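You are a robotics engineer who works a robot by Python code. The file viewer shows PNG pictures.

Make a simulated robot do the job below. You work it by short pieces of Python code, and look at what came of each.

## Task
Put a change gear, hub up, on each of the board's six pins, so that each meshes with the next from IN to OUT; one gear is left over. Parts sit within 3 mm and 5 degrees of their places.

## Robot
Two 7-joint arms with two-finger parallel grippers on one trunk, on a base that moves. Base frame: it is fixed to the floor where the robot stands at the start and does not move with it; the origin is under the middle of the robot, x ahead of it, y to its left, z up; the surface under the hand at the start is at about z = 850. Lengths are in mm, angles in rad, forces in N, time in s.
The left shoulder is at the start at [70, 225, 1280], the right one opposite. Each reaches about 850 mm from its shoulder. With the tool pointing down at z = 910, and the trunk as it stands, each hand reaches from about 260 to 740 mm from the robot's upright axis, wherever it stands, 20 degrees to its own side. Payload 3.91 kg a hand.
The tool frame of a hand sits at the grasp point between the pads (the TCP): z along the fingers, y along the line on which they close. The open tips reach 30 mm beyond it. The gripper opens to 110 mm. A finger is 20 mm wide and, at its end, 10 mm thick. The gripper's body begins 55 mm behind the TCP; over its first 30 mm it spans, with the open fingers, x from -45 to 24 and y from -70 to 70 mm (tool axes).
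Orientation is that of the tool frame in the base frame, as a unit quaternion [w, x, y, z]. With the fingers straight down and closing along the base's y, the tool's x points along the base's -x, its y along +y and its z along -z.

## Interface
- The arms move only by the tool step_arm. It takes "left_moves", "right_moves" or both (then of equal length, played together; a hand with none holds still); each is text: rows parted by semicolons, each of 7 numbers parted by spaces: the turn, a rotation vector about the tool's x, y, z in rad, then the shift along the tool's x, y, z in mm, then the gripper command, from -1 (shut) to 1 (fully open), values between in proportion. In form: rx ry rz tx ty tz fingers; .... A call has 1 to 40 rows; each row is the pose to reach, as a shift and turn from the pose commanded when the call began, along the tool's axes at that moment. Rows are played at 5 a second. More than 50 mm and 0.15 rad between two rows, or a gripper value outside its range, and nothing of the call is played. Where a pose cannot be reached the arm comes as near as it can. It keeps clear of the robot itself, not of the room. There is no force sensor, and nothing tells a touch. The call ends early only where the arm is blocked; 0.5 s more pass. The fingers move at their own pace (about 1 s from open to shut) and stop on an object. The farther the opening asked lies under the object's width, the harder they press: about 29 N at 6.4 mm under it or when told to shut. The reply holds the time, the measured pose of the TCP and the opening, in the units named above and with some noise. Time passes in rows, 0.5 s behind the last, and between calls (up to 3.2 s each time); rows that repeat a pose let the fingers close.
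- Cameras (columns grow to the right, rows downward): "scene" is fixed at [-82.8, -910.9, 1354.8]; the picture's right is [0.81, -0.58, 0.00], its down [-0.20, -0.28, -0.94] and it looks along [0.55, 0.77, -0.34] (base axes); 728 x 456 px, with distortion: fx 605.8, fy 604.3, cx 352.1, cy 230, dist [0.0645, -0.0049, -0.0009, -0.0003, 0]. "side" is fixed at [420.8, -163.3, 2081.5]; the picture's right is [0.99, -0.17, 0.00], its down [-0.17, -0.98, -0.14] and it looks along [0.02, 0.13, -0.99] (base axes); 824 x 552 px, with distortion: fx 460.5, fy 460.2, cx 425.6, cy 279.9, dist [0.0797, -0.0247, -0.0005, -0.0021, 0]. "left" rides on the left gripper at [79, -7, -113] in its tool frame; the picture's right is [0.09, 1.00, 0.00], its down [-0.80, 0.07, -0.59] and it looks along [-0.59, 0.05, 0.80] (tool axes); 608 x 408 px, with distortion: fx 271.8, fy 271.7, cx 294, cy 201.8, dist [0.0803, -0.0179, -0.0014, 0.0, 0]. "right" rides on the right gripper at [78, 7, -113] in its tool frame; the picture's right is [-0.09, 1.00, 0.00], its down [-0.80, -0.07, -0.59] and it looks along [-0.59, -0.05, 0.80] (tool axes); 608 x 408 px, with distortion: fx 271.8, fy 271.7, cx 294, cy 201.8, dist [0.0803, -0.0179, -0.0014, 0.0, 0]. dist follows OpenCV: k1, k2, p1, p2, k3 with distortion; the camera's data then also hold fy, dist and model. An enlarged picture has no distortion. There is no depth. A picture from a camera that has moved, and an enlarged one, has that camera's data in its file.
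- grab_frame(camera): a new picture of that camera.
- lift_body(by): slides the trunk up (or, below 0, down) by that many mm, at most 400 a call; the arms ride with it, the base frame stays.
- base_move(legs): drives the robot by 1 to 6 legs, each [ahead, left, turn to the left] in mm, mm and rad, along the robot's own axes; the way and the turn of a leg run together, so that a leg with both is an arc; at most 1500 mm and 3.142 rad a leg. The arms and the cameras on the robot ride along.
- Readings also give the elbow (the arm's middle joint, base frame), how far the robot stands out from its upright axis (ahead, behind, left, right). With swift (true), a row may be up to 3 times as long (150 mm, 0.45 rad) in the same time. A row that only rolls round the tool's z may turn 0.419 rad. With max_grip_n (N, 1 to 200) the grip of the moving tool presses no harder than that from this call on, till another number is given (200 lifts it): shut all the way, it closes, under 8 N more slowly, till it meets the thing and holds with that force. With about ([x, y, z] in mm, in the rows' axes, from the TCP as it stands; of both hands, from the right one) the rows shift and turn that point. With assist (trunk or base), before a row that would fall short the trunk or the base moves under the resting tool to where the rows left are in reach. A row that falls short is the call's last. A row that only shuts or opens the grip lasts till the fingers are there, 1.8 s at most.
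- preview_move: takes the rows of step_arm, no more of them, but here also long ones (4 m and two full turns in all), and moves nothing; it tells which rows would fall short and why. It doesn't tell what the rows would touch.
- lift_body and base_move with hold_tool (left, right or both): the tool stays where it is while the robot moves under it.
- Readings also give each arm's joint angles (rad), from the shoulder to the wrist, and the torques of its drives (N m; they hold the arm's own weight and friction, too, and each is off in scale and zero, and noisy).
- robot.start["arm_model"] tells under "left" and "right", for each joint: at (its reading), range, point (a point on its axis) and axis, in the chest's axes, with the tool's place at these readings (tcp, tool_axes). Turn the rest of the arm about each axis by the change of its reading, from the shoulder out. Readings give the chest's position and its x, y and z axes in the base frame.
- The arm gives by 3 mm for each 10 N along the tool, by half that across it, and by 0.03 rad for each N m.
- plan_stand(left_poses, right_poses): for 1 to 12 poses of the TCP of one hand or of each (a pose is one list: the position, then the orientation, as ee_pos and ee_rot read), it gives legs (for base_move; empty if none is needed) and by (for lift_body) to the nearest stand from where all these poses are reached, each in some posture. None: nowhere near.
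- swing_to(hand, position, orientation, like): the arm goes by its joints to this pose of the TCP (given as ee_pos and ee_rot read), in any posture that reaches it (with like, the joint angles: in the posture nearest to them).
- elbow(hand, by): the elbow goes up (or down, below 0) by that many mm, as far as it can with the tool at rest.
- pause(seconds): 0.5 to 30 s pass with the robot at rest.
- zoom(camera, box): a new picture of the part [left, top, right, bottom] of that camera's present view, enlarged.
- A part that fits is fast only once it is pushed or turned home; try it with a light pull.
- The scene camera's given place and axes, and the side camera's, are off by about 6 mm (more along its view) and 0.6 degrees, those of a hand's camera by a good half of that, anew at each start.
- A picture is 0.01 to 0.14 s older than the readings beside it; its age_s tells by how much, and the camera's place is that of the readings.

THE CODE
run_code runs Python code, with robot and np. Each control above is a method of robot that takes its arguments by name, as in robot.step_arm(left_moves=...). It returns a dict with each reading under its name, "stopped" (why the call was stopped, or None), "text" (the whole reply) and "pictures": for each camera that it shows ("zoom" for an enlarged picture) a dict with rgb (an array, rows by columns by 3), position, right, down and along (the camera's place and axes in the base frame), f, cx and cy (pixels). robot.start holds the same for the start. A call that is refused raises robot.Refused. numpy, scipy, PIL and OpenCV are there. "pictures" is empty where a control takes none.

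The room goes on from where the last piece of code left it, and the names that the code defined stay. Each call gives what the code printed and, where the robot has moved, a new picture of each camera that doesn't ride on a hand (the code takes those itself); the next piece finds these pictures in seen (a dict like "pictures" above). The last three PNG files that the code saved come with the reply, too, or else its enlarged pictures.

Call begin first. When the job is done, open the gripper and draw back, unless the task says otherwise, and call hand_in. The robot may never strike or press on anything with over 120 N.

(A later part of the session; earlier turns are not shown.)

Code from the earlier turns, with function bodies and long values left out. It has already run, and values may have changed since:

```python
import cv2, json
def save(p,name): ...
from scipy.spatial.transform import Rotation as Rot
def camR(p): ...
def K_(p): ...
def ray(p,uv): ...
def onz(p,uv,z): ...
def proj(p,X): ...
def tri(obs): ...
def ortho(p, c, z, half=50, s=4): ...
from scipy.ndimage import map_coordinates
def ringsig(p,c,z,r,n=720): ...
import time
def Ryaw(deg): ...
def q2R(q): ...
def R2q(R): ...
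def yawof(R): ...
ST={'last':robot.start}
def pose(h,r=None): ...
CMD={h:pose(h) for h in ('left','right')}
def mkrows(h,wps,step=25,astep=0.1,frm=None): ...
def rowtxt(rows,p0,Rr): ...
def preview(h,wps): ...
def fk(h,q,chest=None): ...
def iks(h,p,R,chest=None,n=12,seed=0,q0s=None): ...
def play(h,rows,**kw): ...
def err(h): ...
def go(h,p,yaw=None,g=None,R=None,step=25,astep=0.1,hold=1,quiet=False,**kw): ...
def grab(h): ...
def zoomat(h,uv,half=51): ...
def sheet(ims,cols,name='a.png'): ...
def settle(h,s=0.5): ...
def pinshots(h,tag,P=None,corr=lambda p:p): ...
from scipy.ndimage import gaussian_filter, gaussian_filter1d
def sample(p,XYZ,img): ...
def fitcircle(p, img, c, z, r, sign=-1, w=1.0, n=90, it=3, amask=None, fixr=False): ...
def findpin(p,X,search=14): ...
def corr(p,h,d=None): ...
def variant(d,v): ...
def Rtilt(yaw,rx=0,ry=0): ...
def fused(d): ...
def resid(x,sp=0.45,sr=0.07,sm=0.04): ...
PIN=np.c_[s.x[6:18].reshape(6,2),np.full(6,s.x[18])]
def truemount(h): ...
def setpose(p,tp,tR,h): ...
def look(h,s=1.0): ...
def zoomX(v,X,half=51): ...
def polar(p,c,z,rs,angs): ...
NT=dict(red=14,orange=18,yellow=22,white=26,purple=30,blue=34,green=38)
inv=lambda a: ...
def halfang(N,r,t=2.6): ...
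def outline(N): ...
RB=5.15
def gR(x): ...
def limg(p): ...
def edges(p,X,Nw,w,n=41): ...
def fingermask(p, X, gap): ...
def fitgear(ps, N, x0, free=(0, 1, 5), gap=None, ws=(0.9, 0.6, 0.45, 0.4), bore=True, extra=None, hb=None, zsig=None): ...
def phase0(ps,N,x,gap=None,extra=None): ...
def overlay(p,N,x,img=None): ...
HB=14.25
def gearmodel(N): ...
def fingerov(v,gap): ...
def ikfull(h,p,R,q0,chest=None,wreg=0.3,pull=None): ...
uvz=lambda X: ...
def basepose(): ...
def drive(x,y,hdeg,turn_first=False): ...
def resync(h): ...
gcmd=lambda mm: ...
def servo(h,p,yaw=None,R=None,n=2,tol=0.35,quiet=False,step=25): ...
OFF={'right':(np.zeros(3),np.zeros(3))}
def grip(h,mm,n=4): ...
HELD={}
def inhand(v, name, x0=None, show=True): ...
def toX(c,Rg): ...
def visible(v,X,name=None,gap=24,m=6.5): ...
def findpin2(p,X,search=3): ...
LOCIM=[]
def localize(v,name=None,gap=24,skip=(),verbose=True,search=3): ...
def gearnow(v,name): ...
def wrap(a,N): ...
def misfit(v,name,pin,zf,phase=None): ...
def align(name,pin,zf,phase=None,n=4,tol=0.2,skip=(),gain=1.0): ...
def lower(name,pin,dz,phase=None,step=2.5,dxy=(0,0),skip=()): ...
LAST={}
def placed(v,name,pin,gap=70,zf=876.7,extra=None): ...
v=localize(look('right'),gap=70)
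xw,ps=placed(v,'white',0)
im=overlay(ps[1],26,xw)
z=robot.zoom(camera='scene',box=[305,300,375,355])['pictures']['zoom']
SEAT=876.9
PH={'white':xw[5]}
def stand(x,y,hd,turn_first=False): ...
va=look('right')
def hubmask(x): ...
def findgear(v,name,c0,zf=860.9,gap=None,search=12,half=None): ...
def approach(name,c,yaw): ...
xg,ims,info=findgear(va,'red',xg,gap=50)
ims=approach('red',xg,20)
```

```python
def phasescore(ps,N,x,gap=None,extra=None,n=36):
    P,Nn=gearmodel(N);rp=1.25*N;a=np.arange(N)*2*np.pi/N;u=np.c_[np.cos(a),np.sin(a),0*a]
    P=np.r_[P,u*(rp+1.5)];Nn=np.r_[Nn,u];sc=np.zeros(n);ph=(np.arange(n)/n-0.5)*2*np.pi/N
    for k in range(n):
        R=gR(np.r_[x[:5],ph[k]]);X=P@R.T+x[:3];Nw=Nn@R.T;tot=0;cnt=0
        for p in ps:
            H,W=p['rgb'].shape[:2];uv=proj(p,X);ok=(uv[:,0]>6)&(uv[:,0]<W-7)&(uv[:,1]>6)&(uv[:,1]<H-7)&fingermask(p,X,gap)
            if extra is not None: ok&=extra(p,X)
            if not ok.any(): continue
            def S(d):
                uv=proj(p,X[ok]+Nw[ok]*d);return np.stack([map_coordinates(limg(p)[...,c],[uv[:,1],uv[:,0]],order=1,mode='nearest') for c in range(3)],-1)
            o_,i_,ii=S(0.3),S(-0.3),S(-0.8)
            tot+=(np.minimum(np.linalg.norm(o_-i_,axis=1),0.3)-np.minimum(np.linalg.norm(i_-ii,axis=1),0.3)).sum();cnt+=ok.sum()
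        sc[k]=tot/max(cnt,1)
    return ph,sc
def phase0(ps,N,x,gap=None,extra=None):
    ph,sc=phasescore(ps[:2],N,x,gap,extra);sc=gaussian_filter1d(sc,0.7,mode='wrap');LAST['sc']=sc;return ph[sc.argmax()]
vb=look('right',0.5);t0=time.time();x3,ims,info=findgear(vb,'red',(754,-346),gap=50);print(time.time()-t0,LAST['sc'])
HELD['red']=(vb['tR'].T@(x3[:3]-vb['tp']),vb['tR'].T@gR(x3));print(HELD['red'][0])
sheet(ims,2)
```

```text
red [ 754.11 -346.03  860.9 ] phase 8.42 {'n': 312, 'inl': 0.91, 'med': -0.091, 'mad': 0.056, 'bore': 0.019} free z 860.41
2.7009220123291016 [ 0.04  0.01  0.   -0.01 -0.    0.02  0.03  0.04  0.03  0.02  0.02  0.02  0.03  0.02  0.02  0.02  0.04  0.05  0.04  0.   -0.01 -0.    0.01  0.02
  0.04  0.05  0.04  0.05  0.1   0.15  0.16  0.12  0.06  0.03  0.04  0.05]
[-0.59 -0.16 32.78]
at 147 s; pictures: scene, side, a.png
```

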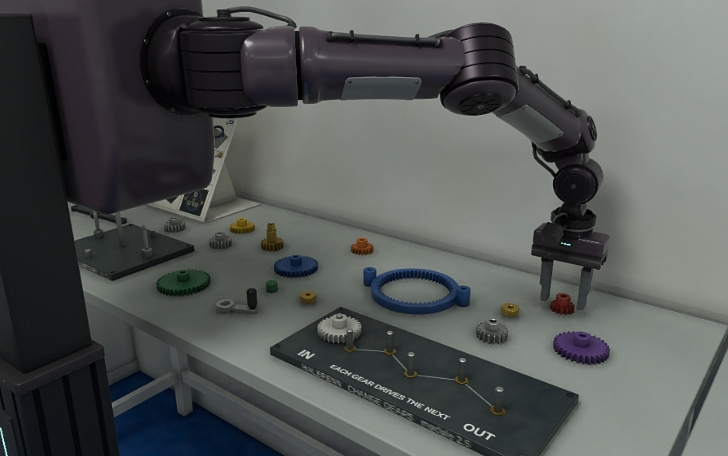

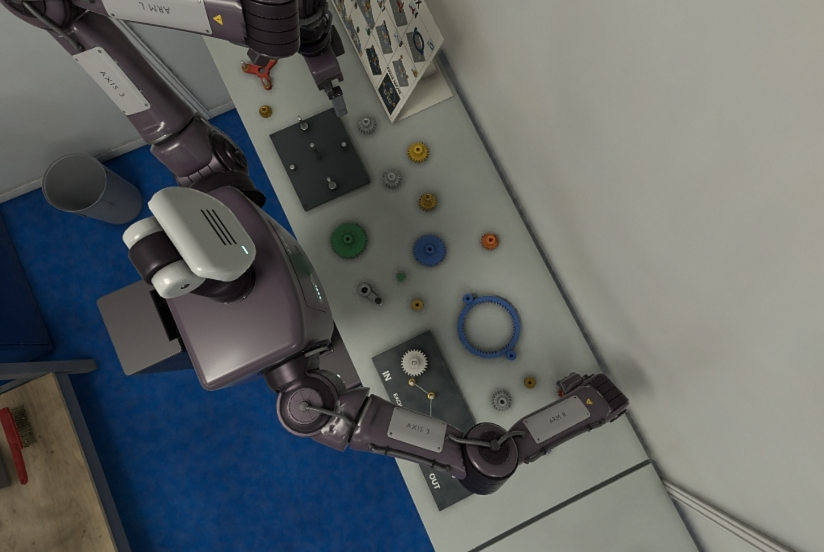

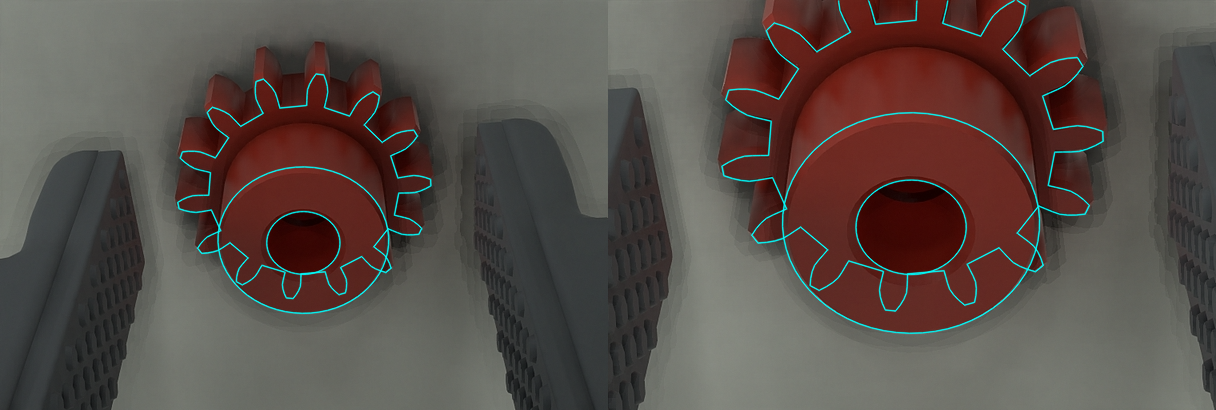

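```python
def inhand(v,name,scan=False):
    N=NT[name];rp=1.25*N;gap=24;x=gearnow(v,name)
    zb=zoomX(v,x[:3]+[0,0,3],max(51,int((rp+10)/165*272*1.55)));zh=zoomX(v,x[:3]+[0,0,8]);ps=[zb,zh]
    if N>=22:
        for a in(-50,50): ps.append(zoomX(v,x[:3]+v['tR']@[0.8*rp*np.cos(np.radians(a)),0.8*rp*np.sin(np.radians(a)),0]))
        ps.append(zoomX(v,x[:3]+v['tR']@[-0.7*rp,0,0]))
    hm=hubmask(x.copy())
    if scan:
        c=fitcircle(zh,np.log(zh['rgb'].sum(2)+20.),x[:3],x[2]+HB,RB,sign=1,w=1.3)[0];x[:2]=c[:2]-gR(x)[:2,2]*HB
        ph=phase0(ps,N,x,gap,hm);x[5]+=wrap(ph-x[5],N)
    x,info=fitgear(ps,N,x,free=(0,1,5),gap=gap,extra=hm,ws=(0.9,0.6,0.45))
    y,info2=fitgear(ps,N,x,free=(0,1,2,3,4,5),gap=gap,extra=hm,ws=(0.6,0.45,0.4))
    fr=v['tR'].T@(y[:3]-v['tp']),np.degrees((v['tR'].T@gR(y))[:2,2])
    if N>=26: x,info=y,info2
    HELD[name]=(v['tR'].T@(x[:3]-v['tp']),v['tR'].T@gR(x))
    print('held',name,HELD[name][0],'tilt in tool',np.degrees(HELD[name][1][:2,2]),'free fit',fr[0],fr[1],info)
    return x,[overlay(p,N,x) for p in ps[:2]]
def pick(name):
    grip('right',29,3);grip('right',0,5)
    go('right',CMD['right'][0]+[0,0,50],step=12,quiet=True)
    v=look('right');x,ims=inhand(v,name,scan=True);return [v['rgb']]+ims
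sheet(pick('red'),3)
```

```text
gap 28.8
gap 22.8
held red [-0.64  0.   32.78] tilt in tool [-0.09  0.2 ] free fit [-1.3  -0.17 33.62] [0.65 0.73] {'n': 205, 'inl': 0.75, 'med': -0.136, 'mad': 0.048, 'bore': 0.028}
at 153 s; pictures: scene, side, a.png
```

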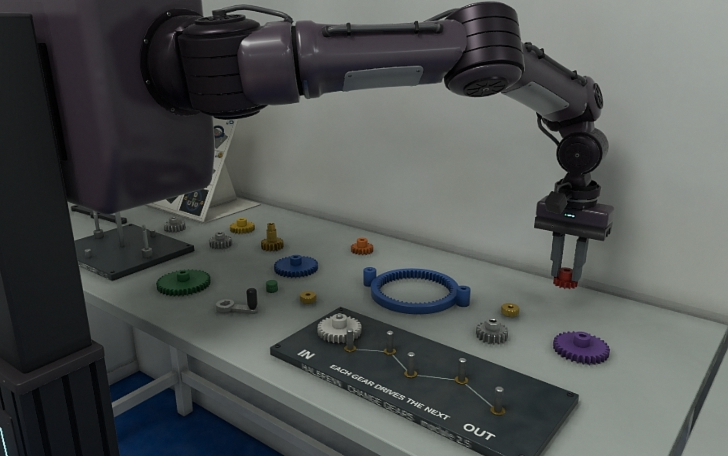

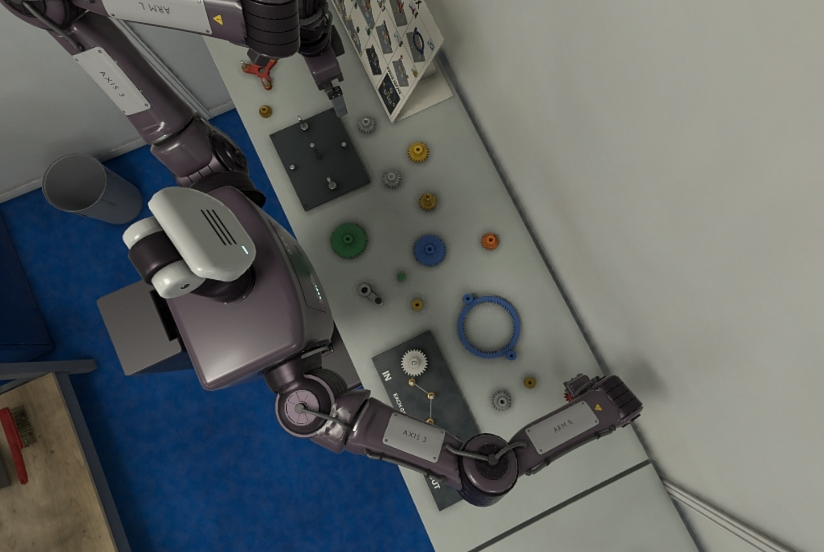

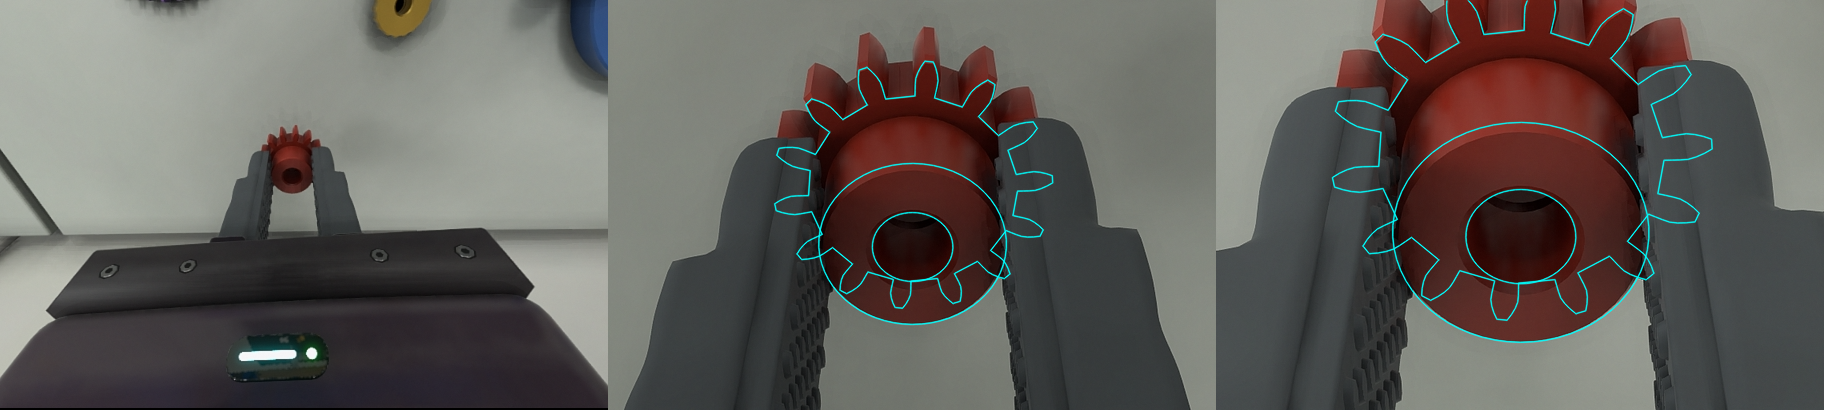

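```python
go('right',(740,-340,1020));go('right',(595,-166,1030),26)
stand(0,0,0,turn_first=True)
def heldmask(v,name):
    c=v['tp']+v['tR']@HELD[name][0]
    def m(p,X):
        ok=np.ones(len(X),bool)
        for dz in(0,-6,-12):
            Q=p['position']+(X-p['position'])*((c[2]+dz-p['position'][2])/(X[:,2]-p['position'][2]))[:,None]
            ok&=(np.linalg.norm(Q[:,:2]-c[:2],axis=1)>1.25*NT[name]+3)|(X[:,2]>c[2]+dz)
        return ok
    return m
def meshphase(nameA,pinA,phA,nameB,pinB):
    d=PIN[pinB]-PIN[pinA];al=np.arctan2(d[1],d[0]);return al+np.pi-(np.pi-NT[nameA]*(al-phA))/NT[nameB]
def neighbour(v,name,nb,pinb):
    x0=np.r_[PIN[pinb,:2],SEAT];hm=hubmask(x0);m=heldmask(v,name)
    x,ps=placed(v,nb,pinb,gap=24,zf=SEAT,extra=lambda p,X:hm(p,X)&m(p,X))
    print('   phase change since last',np.degrees(wrap(x[5]-PH.get(nb,x[5]),NT[nb])));return x,[overlay(p,NT[nb],x) for p in ps]
go('right',(PIN[1][0],PIN[1][1],965),20)
v=localize(look('right'),'red');x,ims=inhand(v,'red');xn,ims2=neighbour(v,'red','white',0)
ph=meshphase('white',0,xn[5],'red',1);print('need turn',np.degrees(wrap(ph-x[5],14)))
sheet([v['rgb'],ims[0]]+ims2,2)
```

```text
right at [ 740.9 -339.3 1018.8] err [ 0.9  0.7 -1.2] [0.4  0.33 0.08] gap 22.8 q [ 1.88  0.93 -2.15  1.09 -1.36  0.31  1.64]
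right at [ 595.7 -166.9 1030.3] err [ 0.7 -0.9  0.3] [0.51 0.35 0.13] gap 22.8 q [ 2.04  0.96 -2.12  1.92 -1.33  0.2   2.3 ]
base None [3.6, -1.5, -0.007]
left [ 331.   297.3 1281. ] err (array([-2.65,  2.35, -0.43]), array([0.  , 0.11, 0.14]))
right [ 451.4 -274.9 1031. ] err (array([-3.41,  1.09,  1.  ]), array([0.55, 0.28, 0.06]))
right at [ 367.5 -255.9  962.5] err [-1.02 -0.91 -2.5 ] [0.68 0.12 0.04] gap 22.8 q [ 1.92  1.08 -2.19  2.19 -1.22 -0.04  2.27]
loc pins [3, 4] shift [0.57 0.26 0.49] rot [-0.01 -0.02 -0.01] cost 1.8
held red [-0.62 -0.   32.78] tilt in tool [-0.09  0.2 ] free fit [-1.41 -0.1  33.85] [0.61 0.43] {'n': 204, 'inl': 0.66, 'med': -0.132, 'mad': 0.076, 'bore': 0.028}
placed white off [-0.57 -0.3 ] z 877.04 phase -2.16 {'n': 260, 'inl': 0.93, 'med': -0.038, 'mad': 0.05}
   phase change since last 0.019910120760254224
need turn -11.333144156106862
at 165 s; pictures: scene, side, a.png
```

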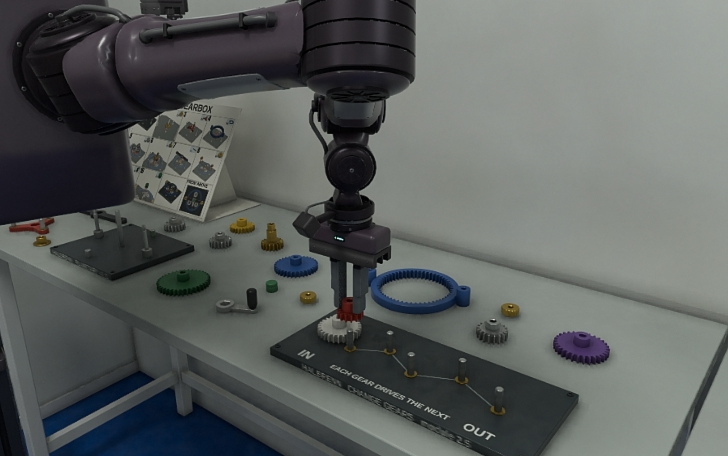

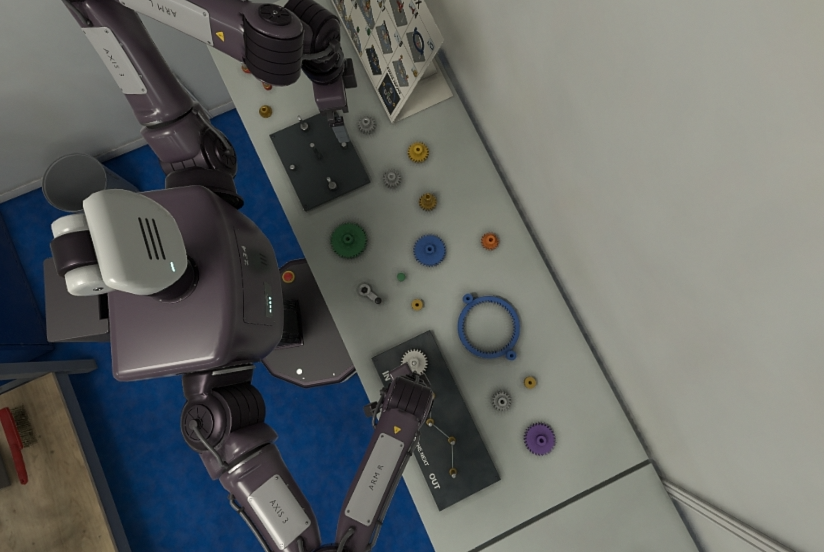

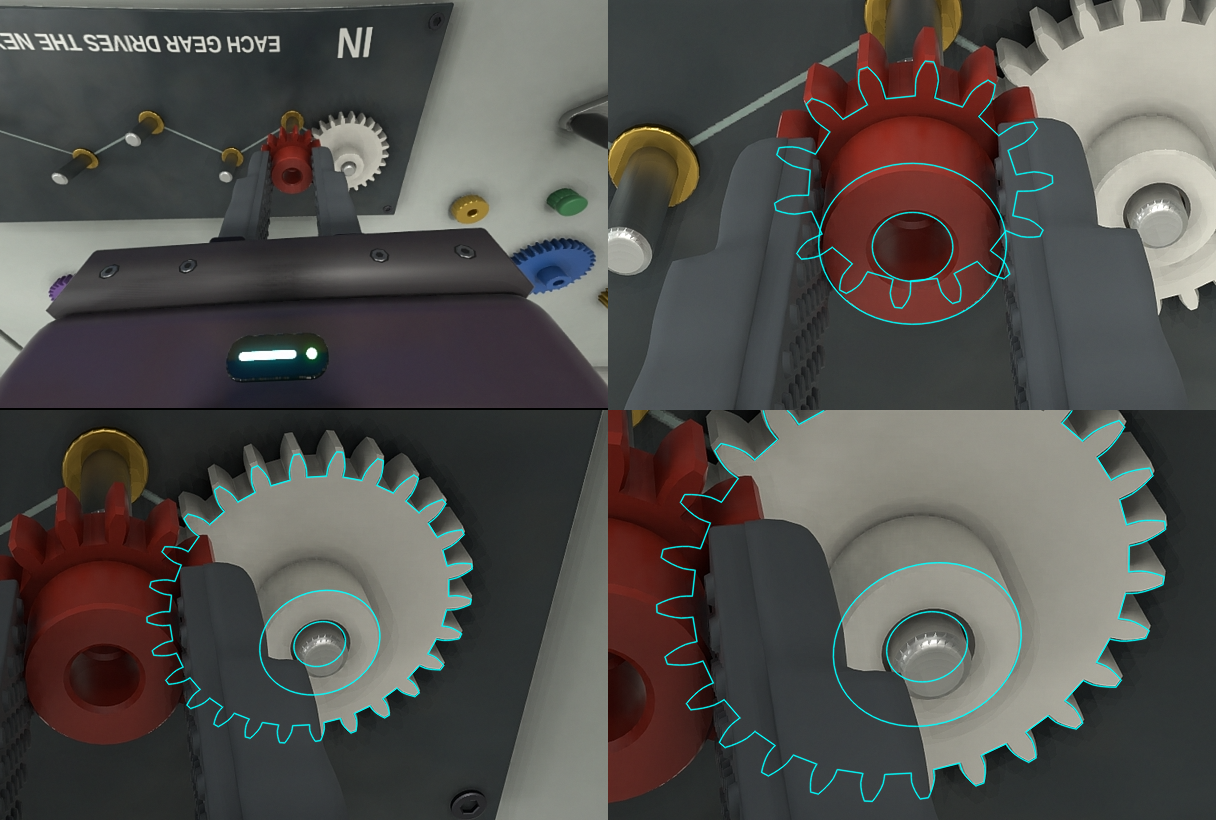

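```python
def visible(v,X,name=None,gap=24,m=5.0):
    a=np.arange(12)*np.pi/6;Y=X+m*np.c_[np.cos(a),np.sin(a),0*a];uv=proj(v,Y)
    if not ((uv[:,0]>3)&(uv[:,0]<605)&(uv[:,1]>3)&(uv[:,1]<405)).all(): return False
    ok=fingermask(v,Y,gap)
    if name in HELD:
        c=v['tp']+v['tR']@HELD[name][0]
        for dz in(0,-12):
            if X[2]<c[2]+dz:
                Q=v['position']+(Y-v['position'])*((c[2]+dz-v['position'][2])/(Y[:,2]-v['position'][2]))[:,None]
                ok&=np.linalg.norm(Q[:,:2]-c[:2],axis=1)>1.25*NT[name]+1
    return ok.mean()>0.45
v=align('red',1,917,ph,n=1)
v=align('red',1,912,ph,n=4)
z=robot.zoom(camera='scene',box=[305,285,395,355])['pictures']['zoom']
sheet([v['rgb'],z['rgb'],np.hstack(LOCIM[:3])],2)
```

```text
loc pins [2, 3, 4] shift [0.63 0.44 0.69] rot [ 0.   -0.01 -0.06] cost 3.1
  miss [  0.08   0.36 -14.  ] [ -0.41  -0.13 -11.28]
loc pins [3, 4] shift [-0.32  0.6  -0.4 ] rot [0.01 0.   0.  ] cost 1.3
  miss [ 0.02  0.43 -0.33] [ 0.23 -0.38 -0.2 ]
loc pins [3, 4] shift [-0.42  0.59 -0.34] rot [ 0. -0.  0.] cost 1.4
  miss [ 0.11  0.43 -5.34] [ 0.23 -0.38 -0.21]
loc pins [3, 4] shift [ 0.05 -0.41 -0.41] rot [ 0.03  0.03 -0.  ] cost 1.2
  miss [ 0.16 -0.52  0.51] [0.12 0.14 0.31]
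loc pins [3, 4] shift [-0.22 -0.83  0.4 ] rot [-0.02 -0.   -0.02] cost 1.9
  miss [-0.61  0.18  0.4 ] [ 0.08  0.26 -0.21]
loc pins [3, 4] shift [-0.05  0.18 -0.21] rot [0.01 0.   0.02] cost 0.3
  miss [ 0.41 -0.4  -0.35] [-0.2  -0.28 -0.18]
loc pins [3, 4] shift [-0.37  0.06 -0.31] rot [ 0.01  0.01 -0.03] cost 0.8
  miss [-0.65 -0.16 -0.52] [0.08 0.1  0.27]
at 174 s; pictures: scene, side, a.png
```

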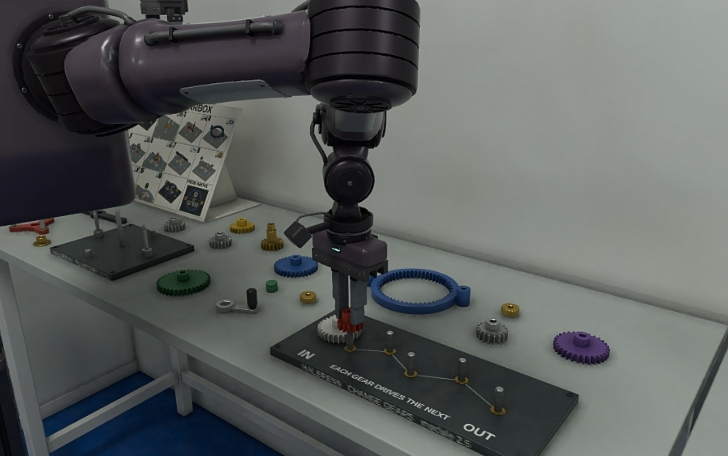

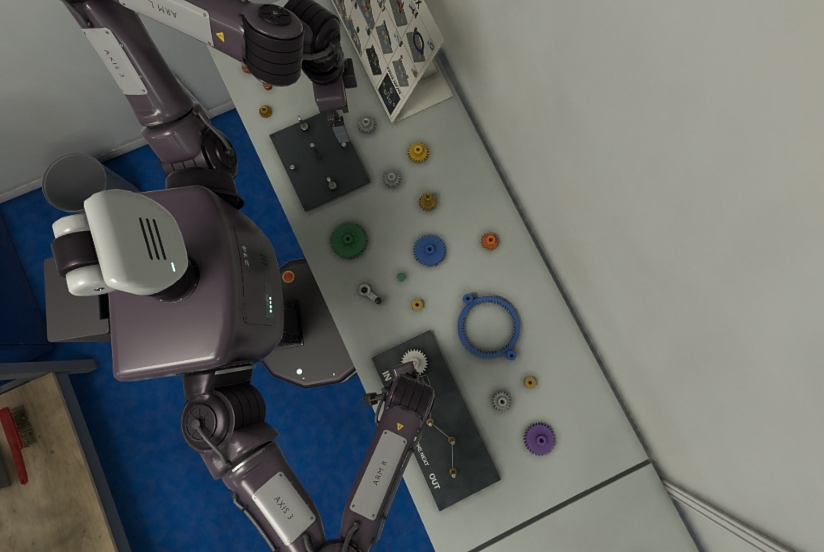

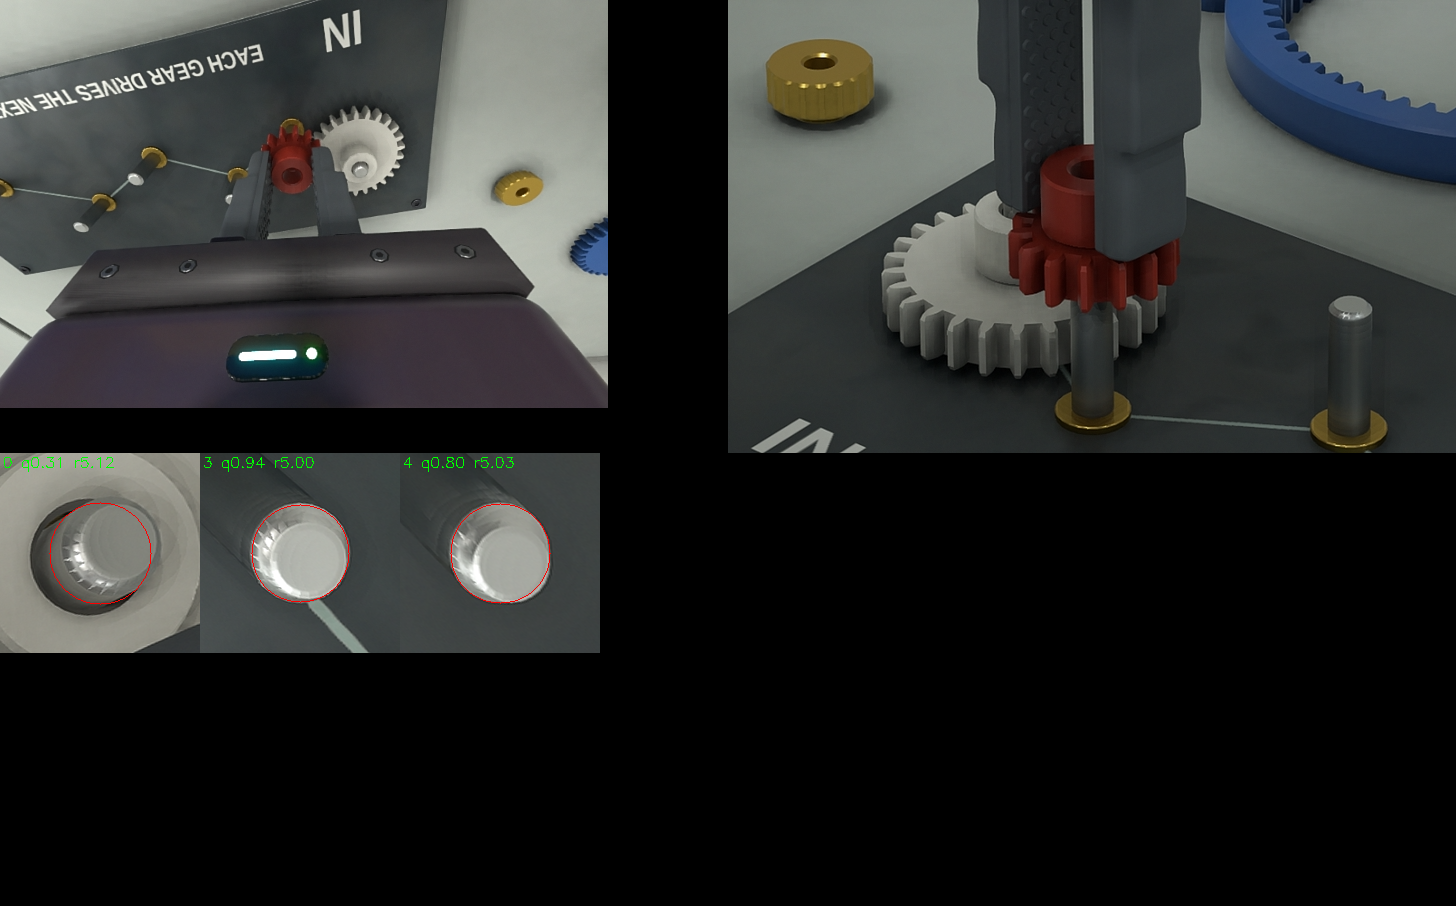

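```python
def lower(name,pin,dz,phase=None,step=2.5,dxy=(0,0),dyaw=0,skip=()):
    R=Rot.from_euler('z',dyaw).as_matrix()@CMD['right'][1]
    r=go('right',CMD['right'][0]+[dxy[0],dxy[1],-dz],R=R,step=step,quiet=True)
    v=localize(look('right',0.6),name,skip=skip);x,ims=inhand(v,name);x,dp,dr,b=misfit(v,name,pin,SEAT,phase)
    lag=v['tp']-CMD['right'][0]
    print('>> face z',round(x[2],2),'miss',dp,np.degrees(dr),'tcp-cmd',lag,'torq',ST['last']['right_joint torques'])
    LAST.update(dp=dp,dr=dr,lag=lag)
    return v,x,ims
x=gearnow(v,'red');print('tcp-cmd',v['tp']-CMD['right'][0])
v,x,ims=lower('red',1,x[2]-903,ph,dxy=(-0.35,-0.1))
assert x[2]<904.5
v,x,ims=lower('red',1,x[2]-891.5,ph)
z=robot.zoom(camera='scene',box=[305,295,395,365])['pictures']['zoom']
sheet([ims[0],z['rgb']],2)
```

```text
tcp-cmd [ 0.17 -0.31 -0.92]
loc pins [3, 4] shift [-0.07 -0.28 -0.49] rot [ 0.03  0.03 -0.04] cost 1.7
held red [-0.62 -0.01 32.78] tilt in tool [-0.09  0.2 ] free fit [-1.36 -0.14 33.57] [1.15 0.61] {'n': 204, 'inl': 0.63, 'med': -0.125, 'mad': 0.057, 'bore': 0.029}
>> face z 903.43 miss [  1.05   0.06 -26.53] [0.07 0.04 0.14] tcp-cmd [-1.13 -0.42 -0.49] torq [10.43, -2.31, 4.33, 0.67, 0.19, 0.04, 0.09]
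loc pins [3] shift [ 0.06 -0.26  0.24] rot [-0.01 -0.   -0.  ] cost 0.3
held red [-0.61 -0.01 32.78] tilt in tool [-0.09  0.2 ] free fit [-1.51 -0.29 33.84] [1.04 1.03] {'n': 205, 'inl': 0.69, 'med': -0.094, 'mad': 0.055, 'bore': 0.032}
>> face z 891.19 miss [  0.83  -0.18 -14.29] [0.01 0.09 0.12] tcp-cmd [-0.95 -0.23 -0.8 ] torq [10.63, -1.75, 4.25, 1.0, 0.25, 0.13, 0.07]
at 178 s; pictures: scene, side, a.png
```

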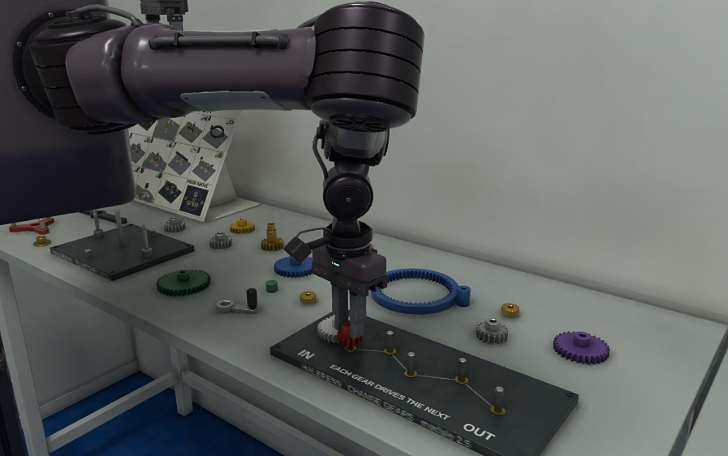

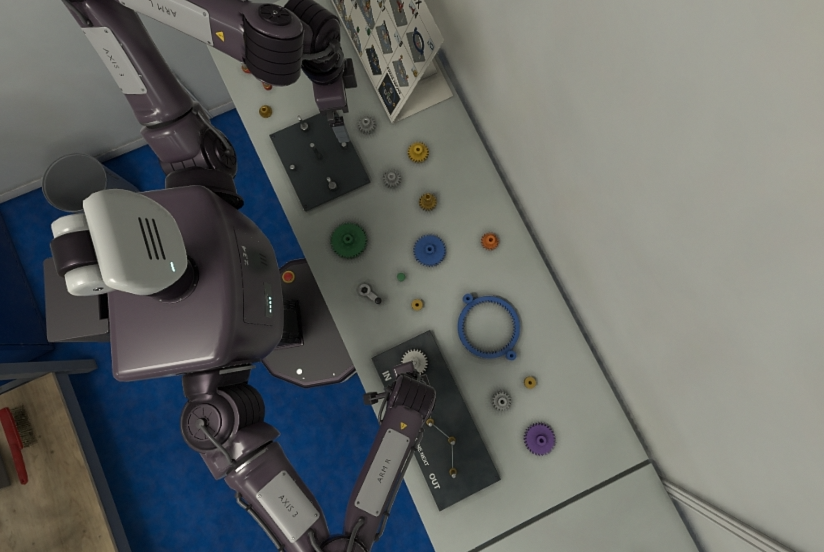

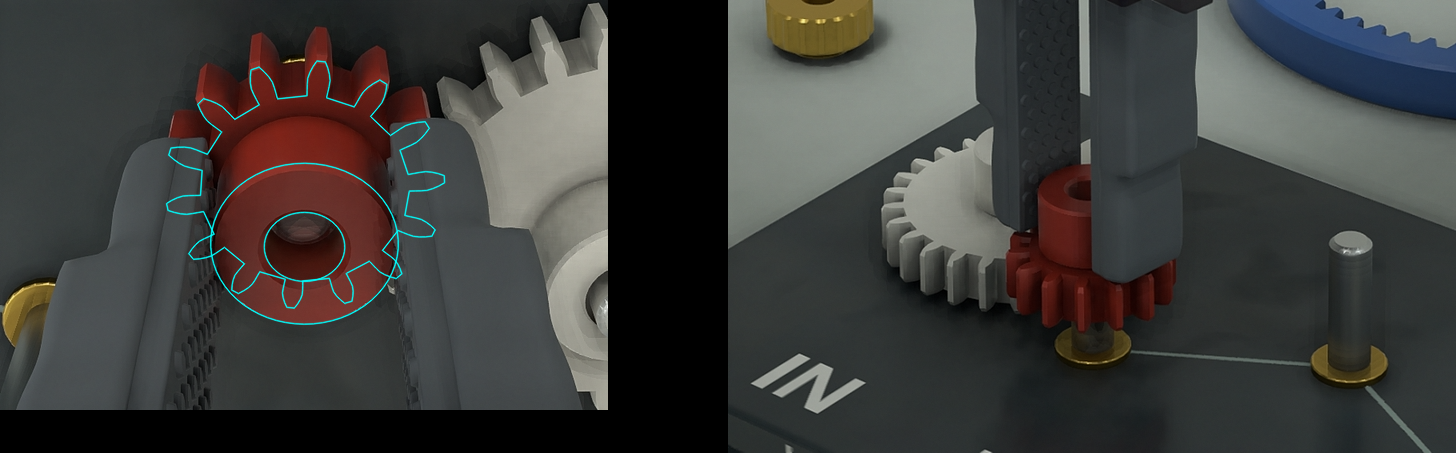

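```python
v,x,ims=lower('red',1,6.5,ph,step=1.5,dxy=(0.3,0))
assert LAST['lag'][2]<1.5
v,x,ims=lower('red',1,x[2]-SEAT+0.3,ph,step=2)
z=robot.zoom(camera='scene',box=[305,295,395,365])['pictures']['zoom']
sheet([ims[0],z['rgb']],2)
```

```text
loc pins [3] shift [0.26 0.13 0.12] rot [-0.   -0.    0.01] cost 0.2
held red [-0.61 -0.02 32.78] tilt in tool [-0.09  0.2 ] free fit [-1.48 -0.24 33.9 ] [0.86 0.83] {'n': 205, 'inl': 0.58, 'med': -0.073, 'mad': 0.072, 'bore': 0.046}
>> face z 885.35 miss [ 0.57 -0.18 -8.45] [0.06 0.02 0.11] tcp-cmd [-0.93 -0.18 -0.14] torq [10.65, -0.94, 4.45, 1.11, 0.33, 0.01, 0.11]
loc pins [1, 3] shift [ 0.07 -0.64  0.24] rot [ 0.02  0.01 -0.05] cost 1.6
held red [-0.88 -0.21 32.78] tilt in tool [-0.09  0.2 ] free fit [-0.42 -0.02 33.13] [-4.84 -1.62] {'n': 176, 'inl': 0.47, 'med': -0.041, 'mad': 0.166, 'bore': 0.23}
>> face z 877.42 miss [ 0.22 -0.08 -0.52] [0.08 0.01 0.99] tcp-cmd [-0.87 -0.11  0.69] torq [9.98, -1.16, 4.12, 1.15, 0.64, 0.07, 0.04]
at 182 s; pictures: scene, side, a.png
```

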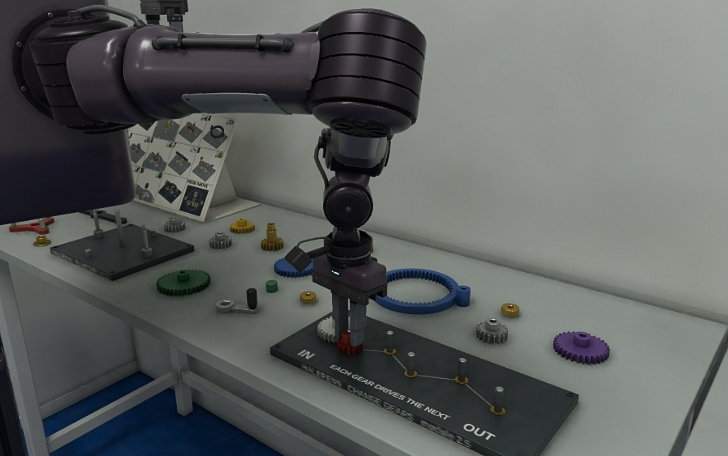

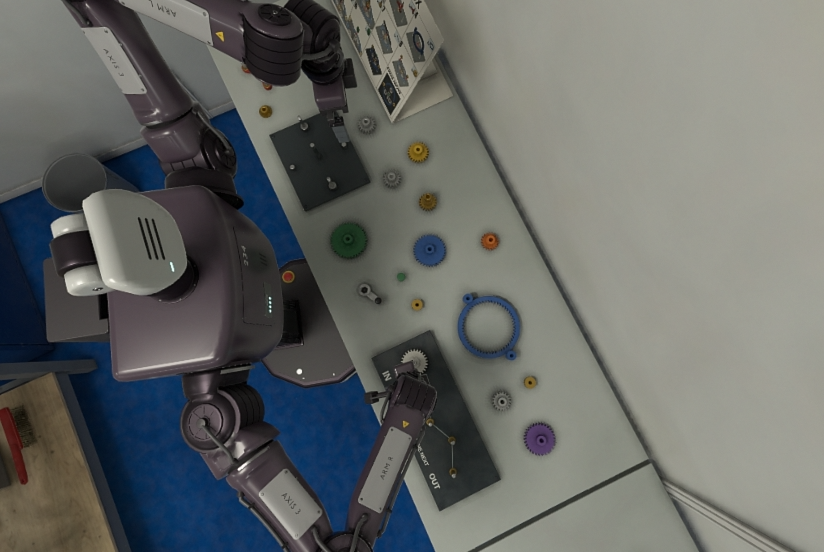

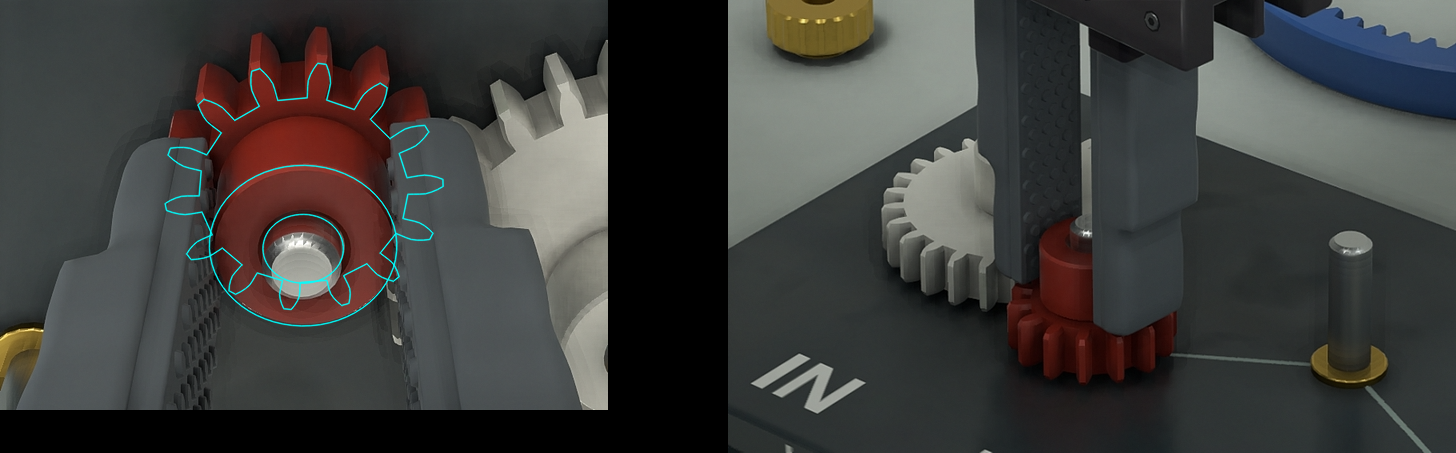

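```python
def release():
    grip('right',33,5);go('right',CMD['right'][0]+[0,0,25],step=8,quiet=True);HELD.clear()
def placed(v,name,pin,gap=70,zf=876.9,extra=None):
    N=NT[name];rp=1.25*N;x=np.r_[PIN[pin,:2],zf,0,0,0];dist=np.linalg.norm(x[:3]-v['position'])
    ps=[zoomX(v,x[:3],max(51,int((rp+10)/dist*272*1.6))),zoomX(v,x[:3]+[0,0,5])]
    extra=extra or hubmask(x.copy())
    x[5]=phase0(ps,N,x,gap,extra);x,info=fitgear(ps,N,x,free=(0,1,5),gap=gap,bore=False,extra=extra)
    y,_=fitgear(ps,N,x,free=(0,1,2,5),gap=gap,bore=False,extra=extra,ws=(0.5,0.4))
    print('placed',name,'off',x[:2]-PIN[pin,:2],'free z',round(y[2],2),'phase',round(np.degrees(x[5]),2),info)
    return x,ps
def checkpair(a,pa,b,pb):
    m=(PIN[pa]*NT[b]+PIN[pb]*NT[a])/(NT[a]+NT[b])
    go('right',(m[0]+25,m[1]+8,975),20,g=gcmd(108),quiet=True)
    v=localize(look('right'),gap=108);xa,psa=placed(v,a,pa,108);xb,psb=placed(v,b,pb,108);PH[a]=xa[5];PH[b]=xb[5]
    print('mesh offset mm',wrap(xb[5]-meshphase(a,pa,xa[5],b,pb),NT[b])*1.25*NT[b])
    z=zoomX(v,np.r_[m[:2],SEAT]);return [v['rgb'],z['rgb'],overlay(psa[0],NT[a],xa),overlay(psb[0],NT[b],xb)]
release();ims=checkpair('white',0,'red',1)
go('right',(440,-60,1010),20,g=gcmd(50),quiet=True);go('right',(469,81,965),20)
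va=look('right');xg,ims2,info=findgear(va,'blue',(469.6,81),gap=50)
sheet(ims+[va['rgb'],ims2[0]],3)
```

```text
gap 32.8
loc pins [1, 2, 3, 4] shift [1.45 0.25 0.17] rot [-0.   -0.02 -0.02] cost 4.7
placed white off [-0.2   0.12] free z 877.38 phase -1.94 {'n': 487, 'inl': 0.91, 'med': 0.011, 'mad': 0.053}
placed red off [0.01 0.17] free z 876.71 phase -3.23 {'n': 234, 'inl': 0.8, 'med': -0.047, 'mad': 0.067}
mesh offset mm -0.0789542693476808
right at [467.5  81.8 967.9] err [-1.5  0.8  2.9] [ 0.58 -0.01 -0.08] gap 50.4 q [ 1.71 -0.1  -1.94  1.31 -1.22  0.23  2.64]
blue [469.37  80.4  860.9 ] phase 4.83 {'n': 662, 'inl': 0.83, 'med': -0.073, 'mad': 0.066, 'bore': 0.039} free z 860.53
at 192 s; pictures: scene, side, a.png
```

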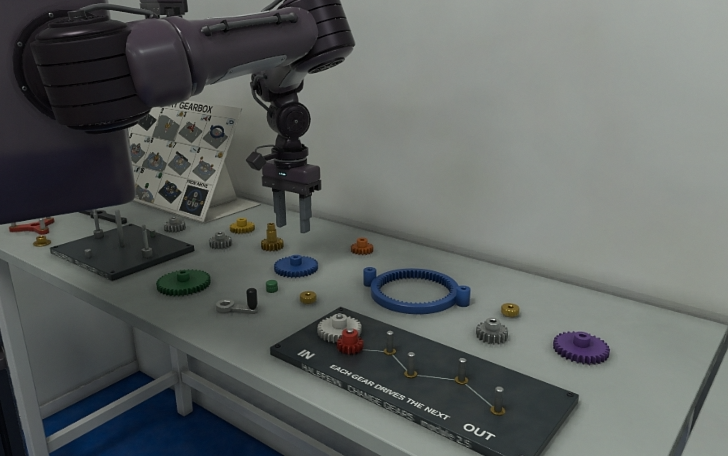

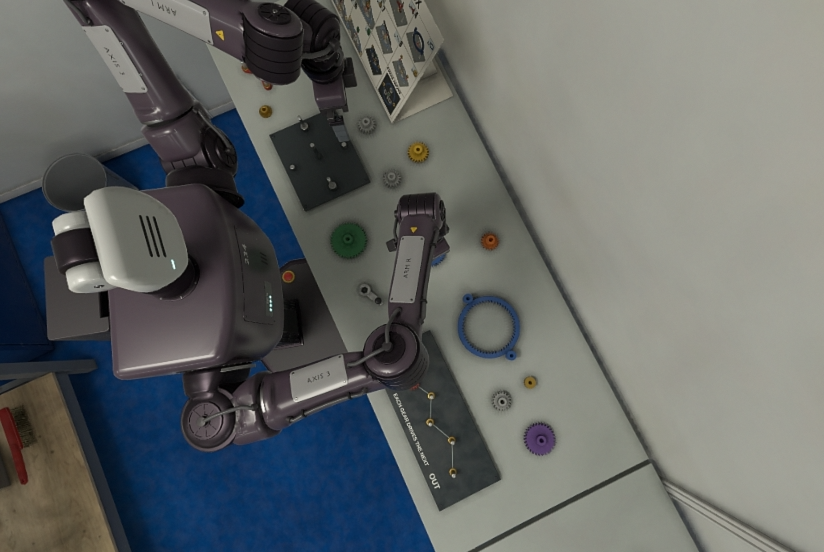

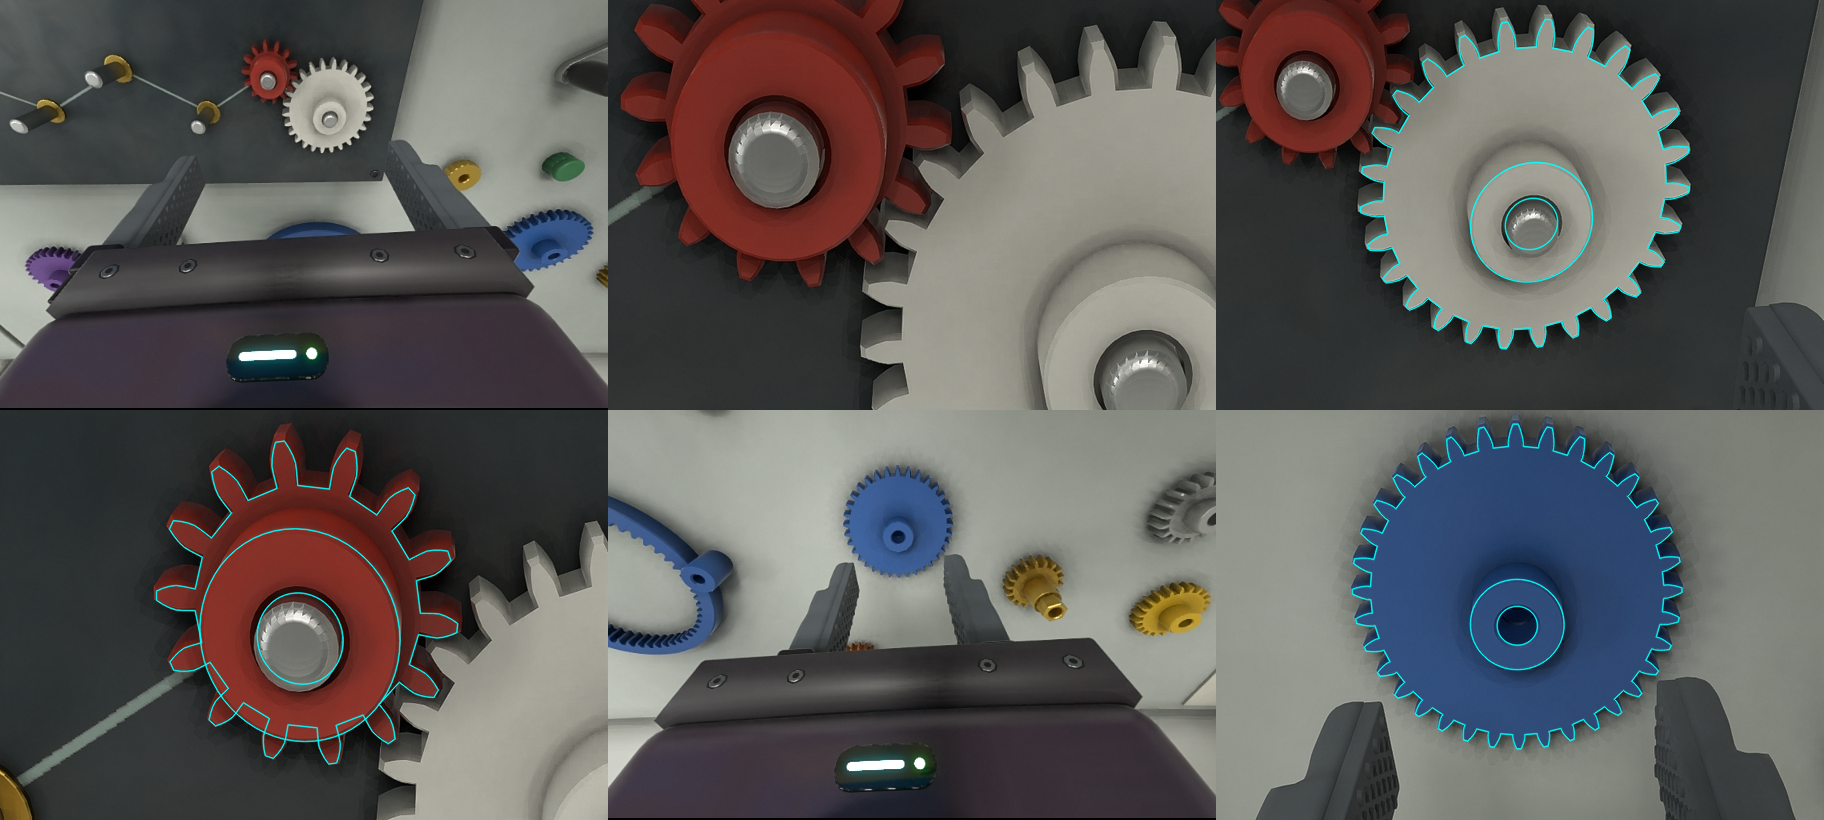

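```python
ims=approach('blue',xg,20);ims2=pick('blue');sheet(ims+ims2,3)
```

```text
servo [468.72  80.34 915.38] miss [ 0.8   0.1  -0.38] [-0.06 -0.37 -0.08] it 1 q [ 1.62 -0.14 -2.02  1.23 -1.15  0.2   2.62]
blue [469.09  81.31 860.9 ] phase 4.92 {'n': 416, 'inl': 0.85, 'med': -0.046, 'mad': 0.064, 'bore': 0.041} free z 861.0
blue [468.88  80.44 860.9 ] phase 4.87 {'n': 401, 'inl': 0.55, 'med': -0.183, 'mad': 0.13, 'bore': 0.047} free z 859.89
in tool [ 0.43  0.63 33.05] tilt [ 0.25 -0.12 -0.08]
Traceback (most recent call last):
  File "code47", line 2, in <module>
    ims=approach('blue',xg,20);ims2=pick('blue');sheet(ims+ims2,3)
  File "code39", line 35, in approach
    if info['inl']<0.7 or np.linalg.norm(t[:2])>4: sheet([vb['rgb']]+ims2,3);raise Exception('gear not between fingers')
                                                                             ^^^^^^^^^^^^^^^^^^^^^^^^^^^^^^^^^^^^^^^^^^^
Exception: gear not between fingers
at 197 s; pictures: scene, side, a.png
```

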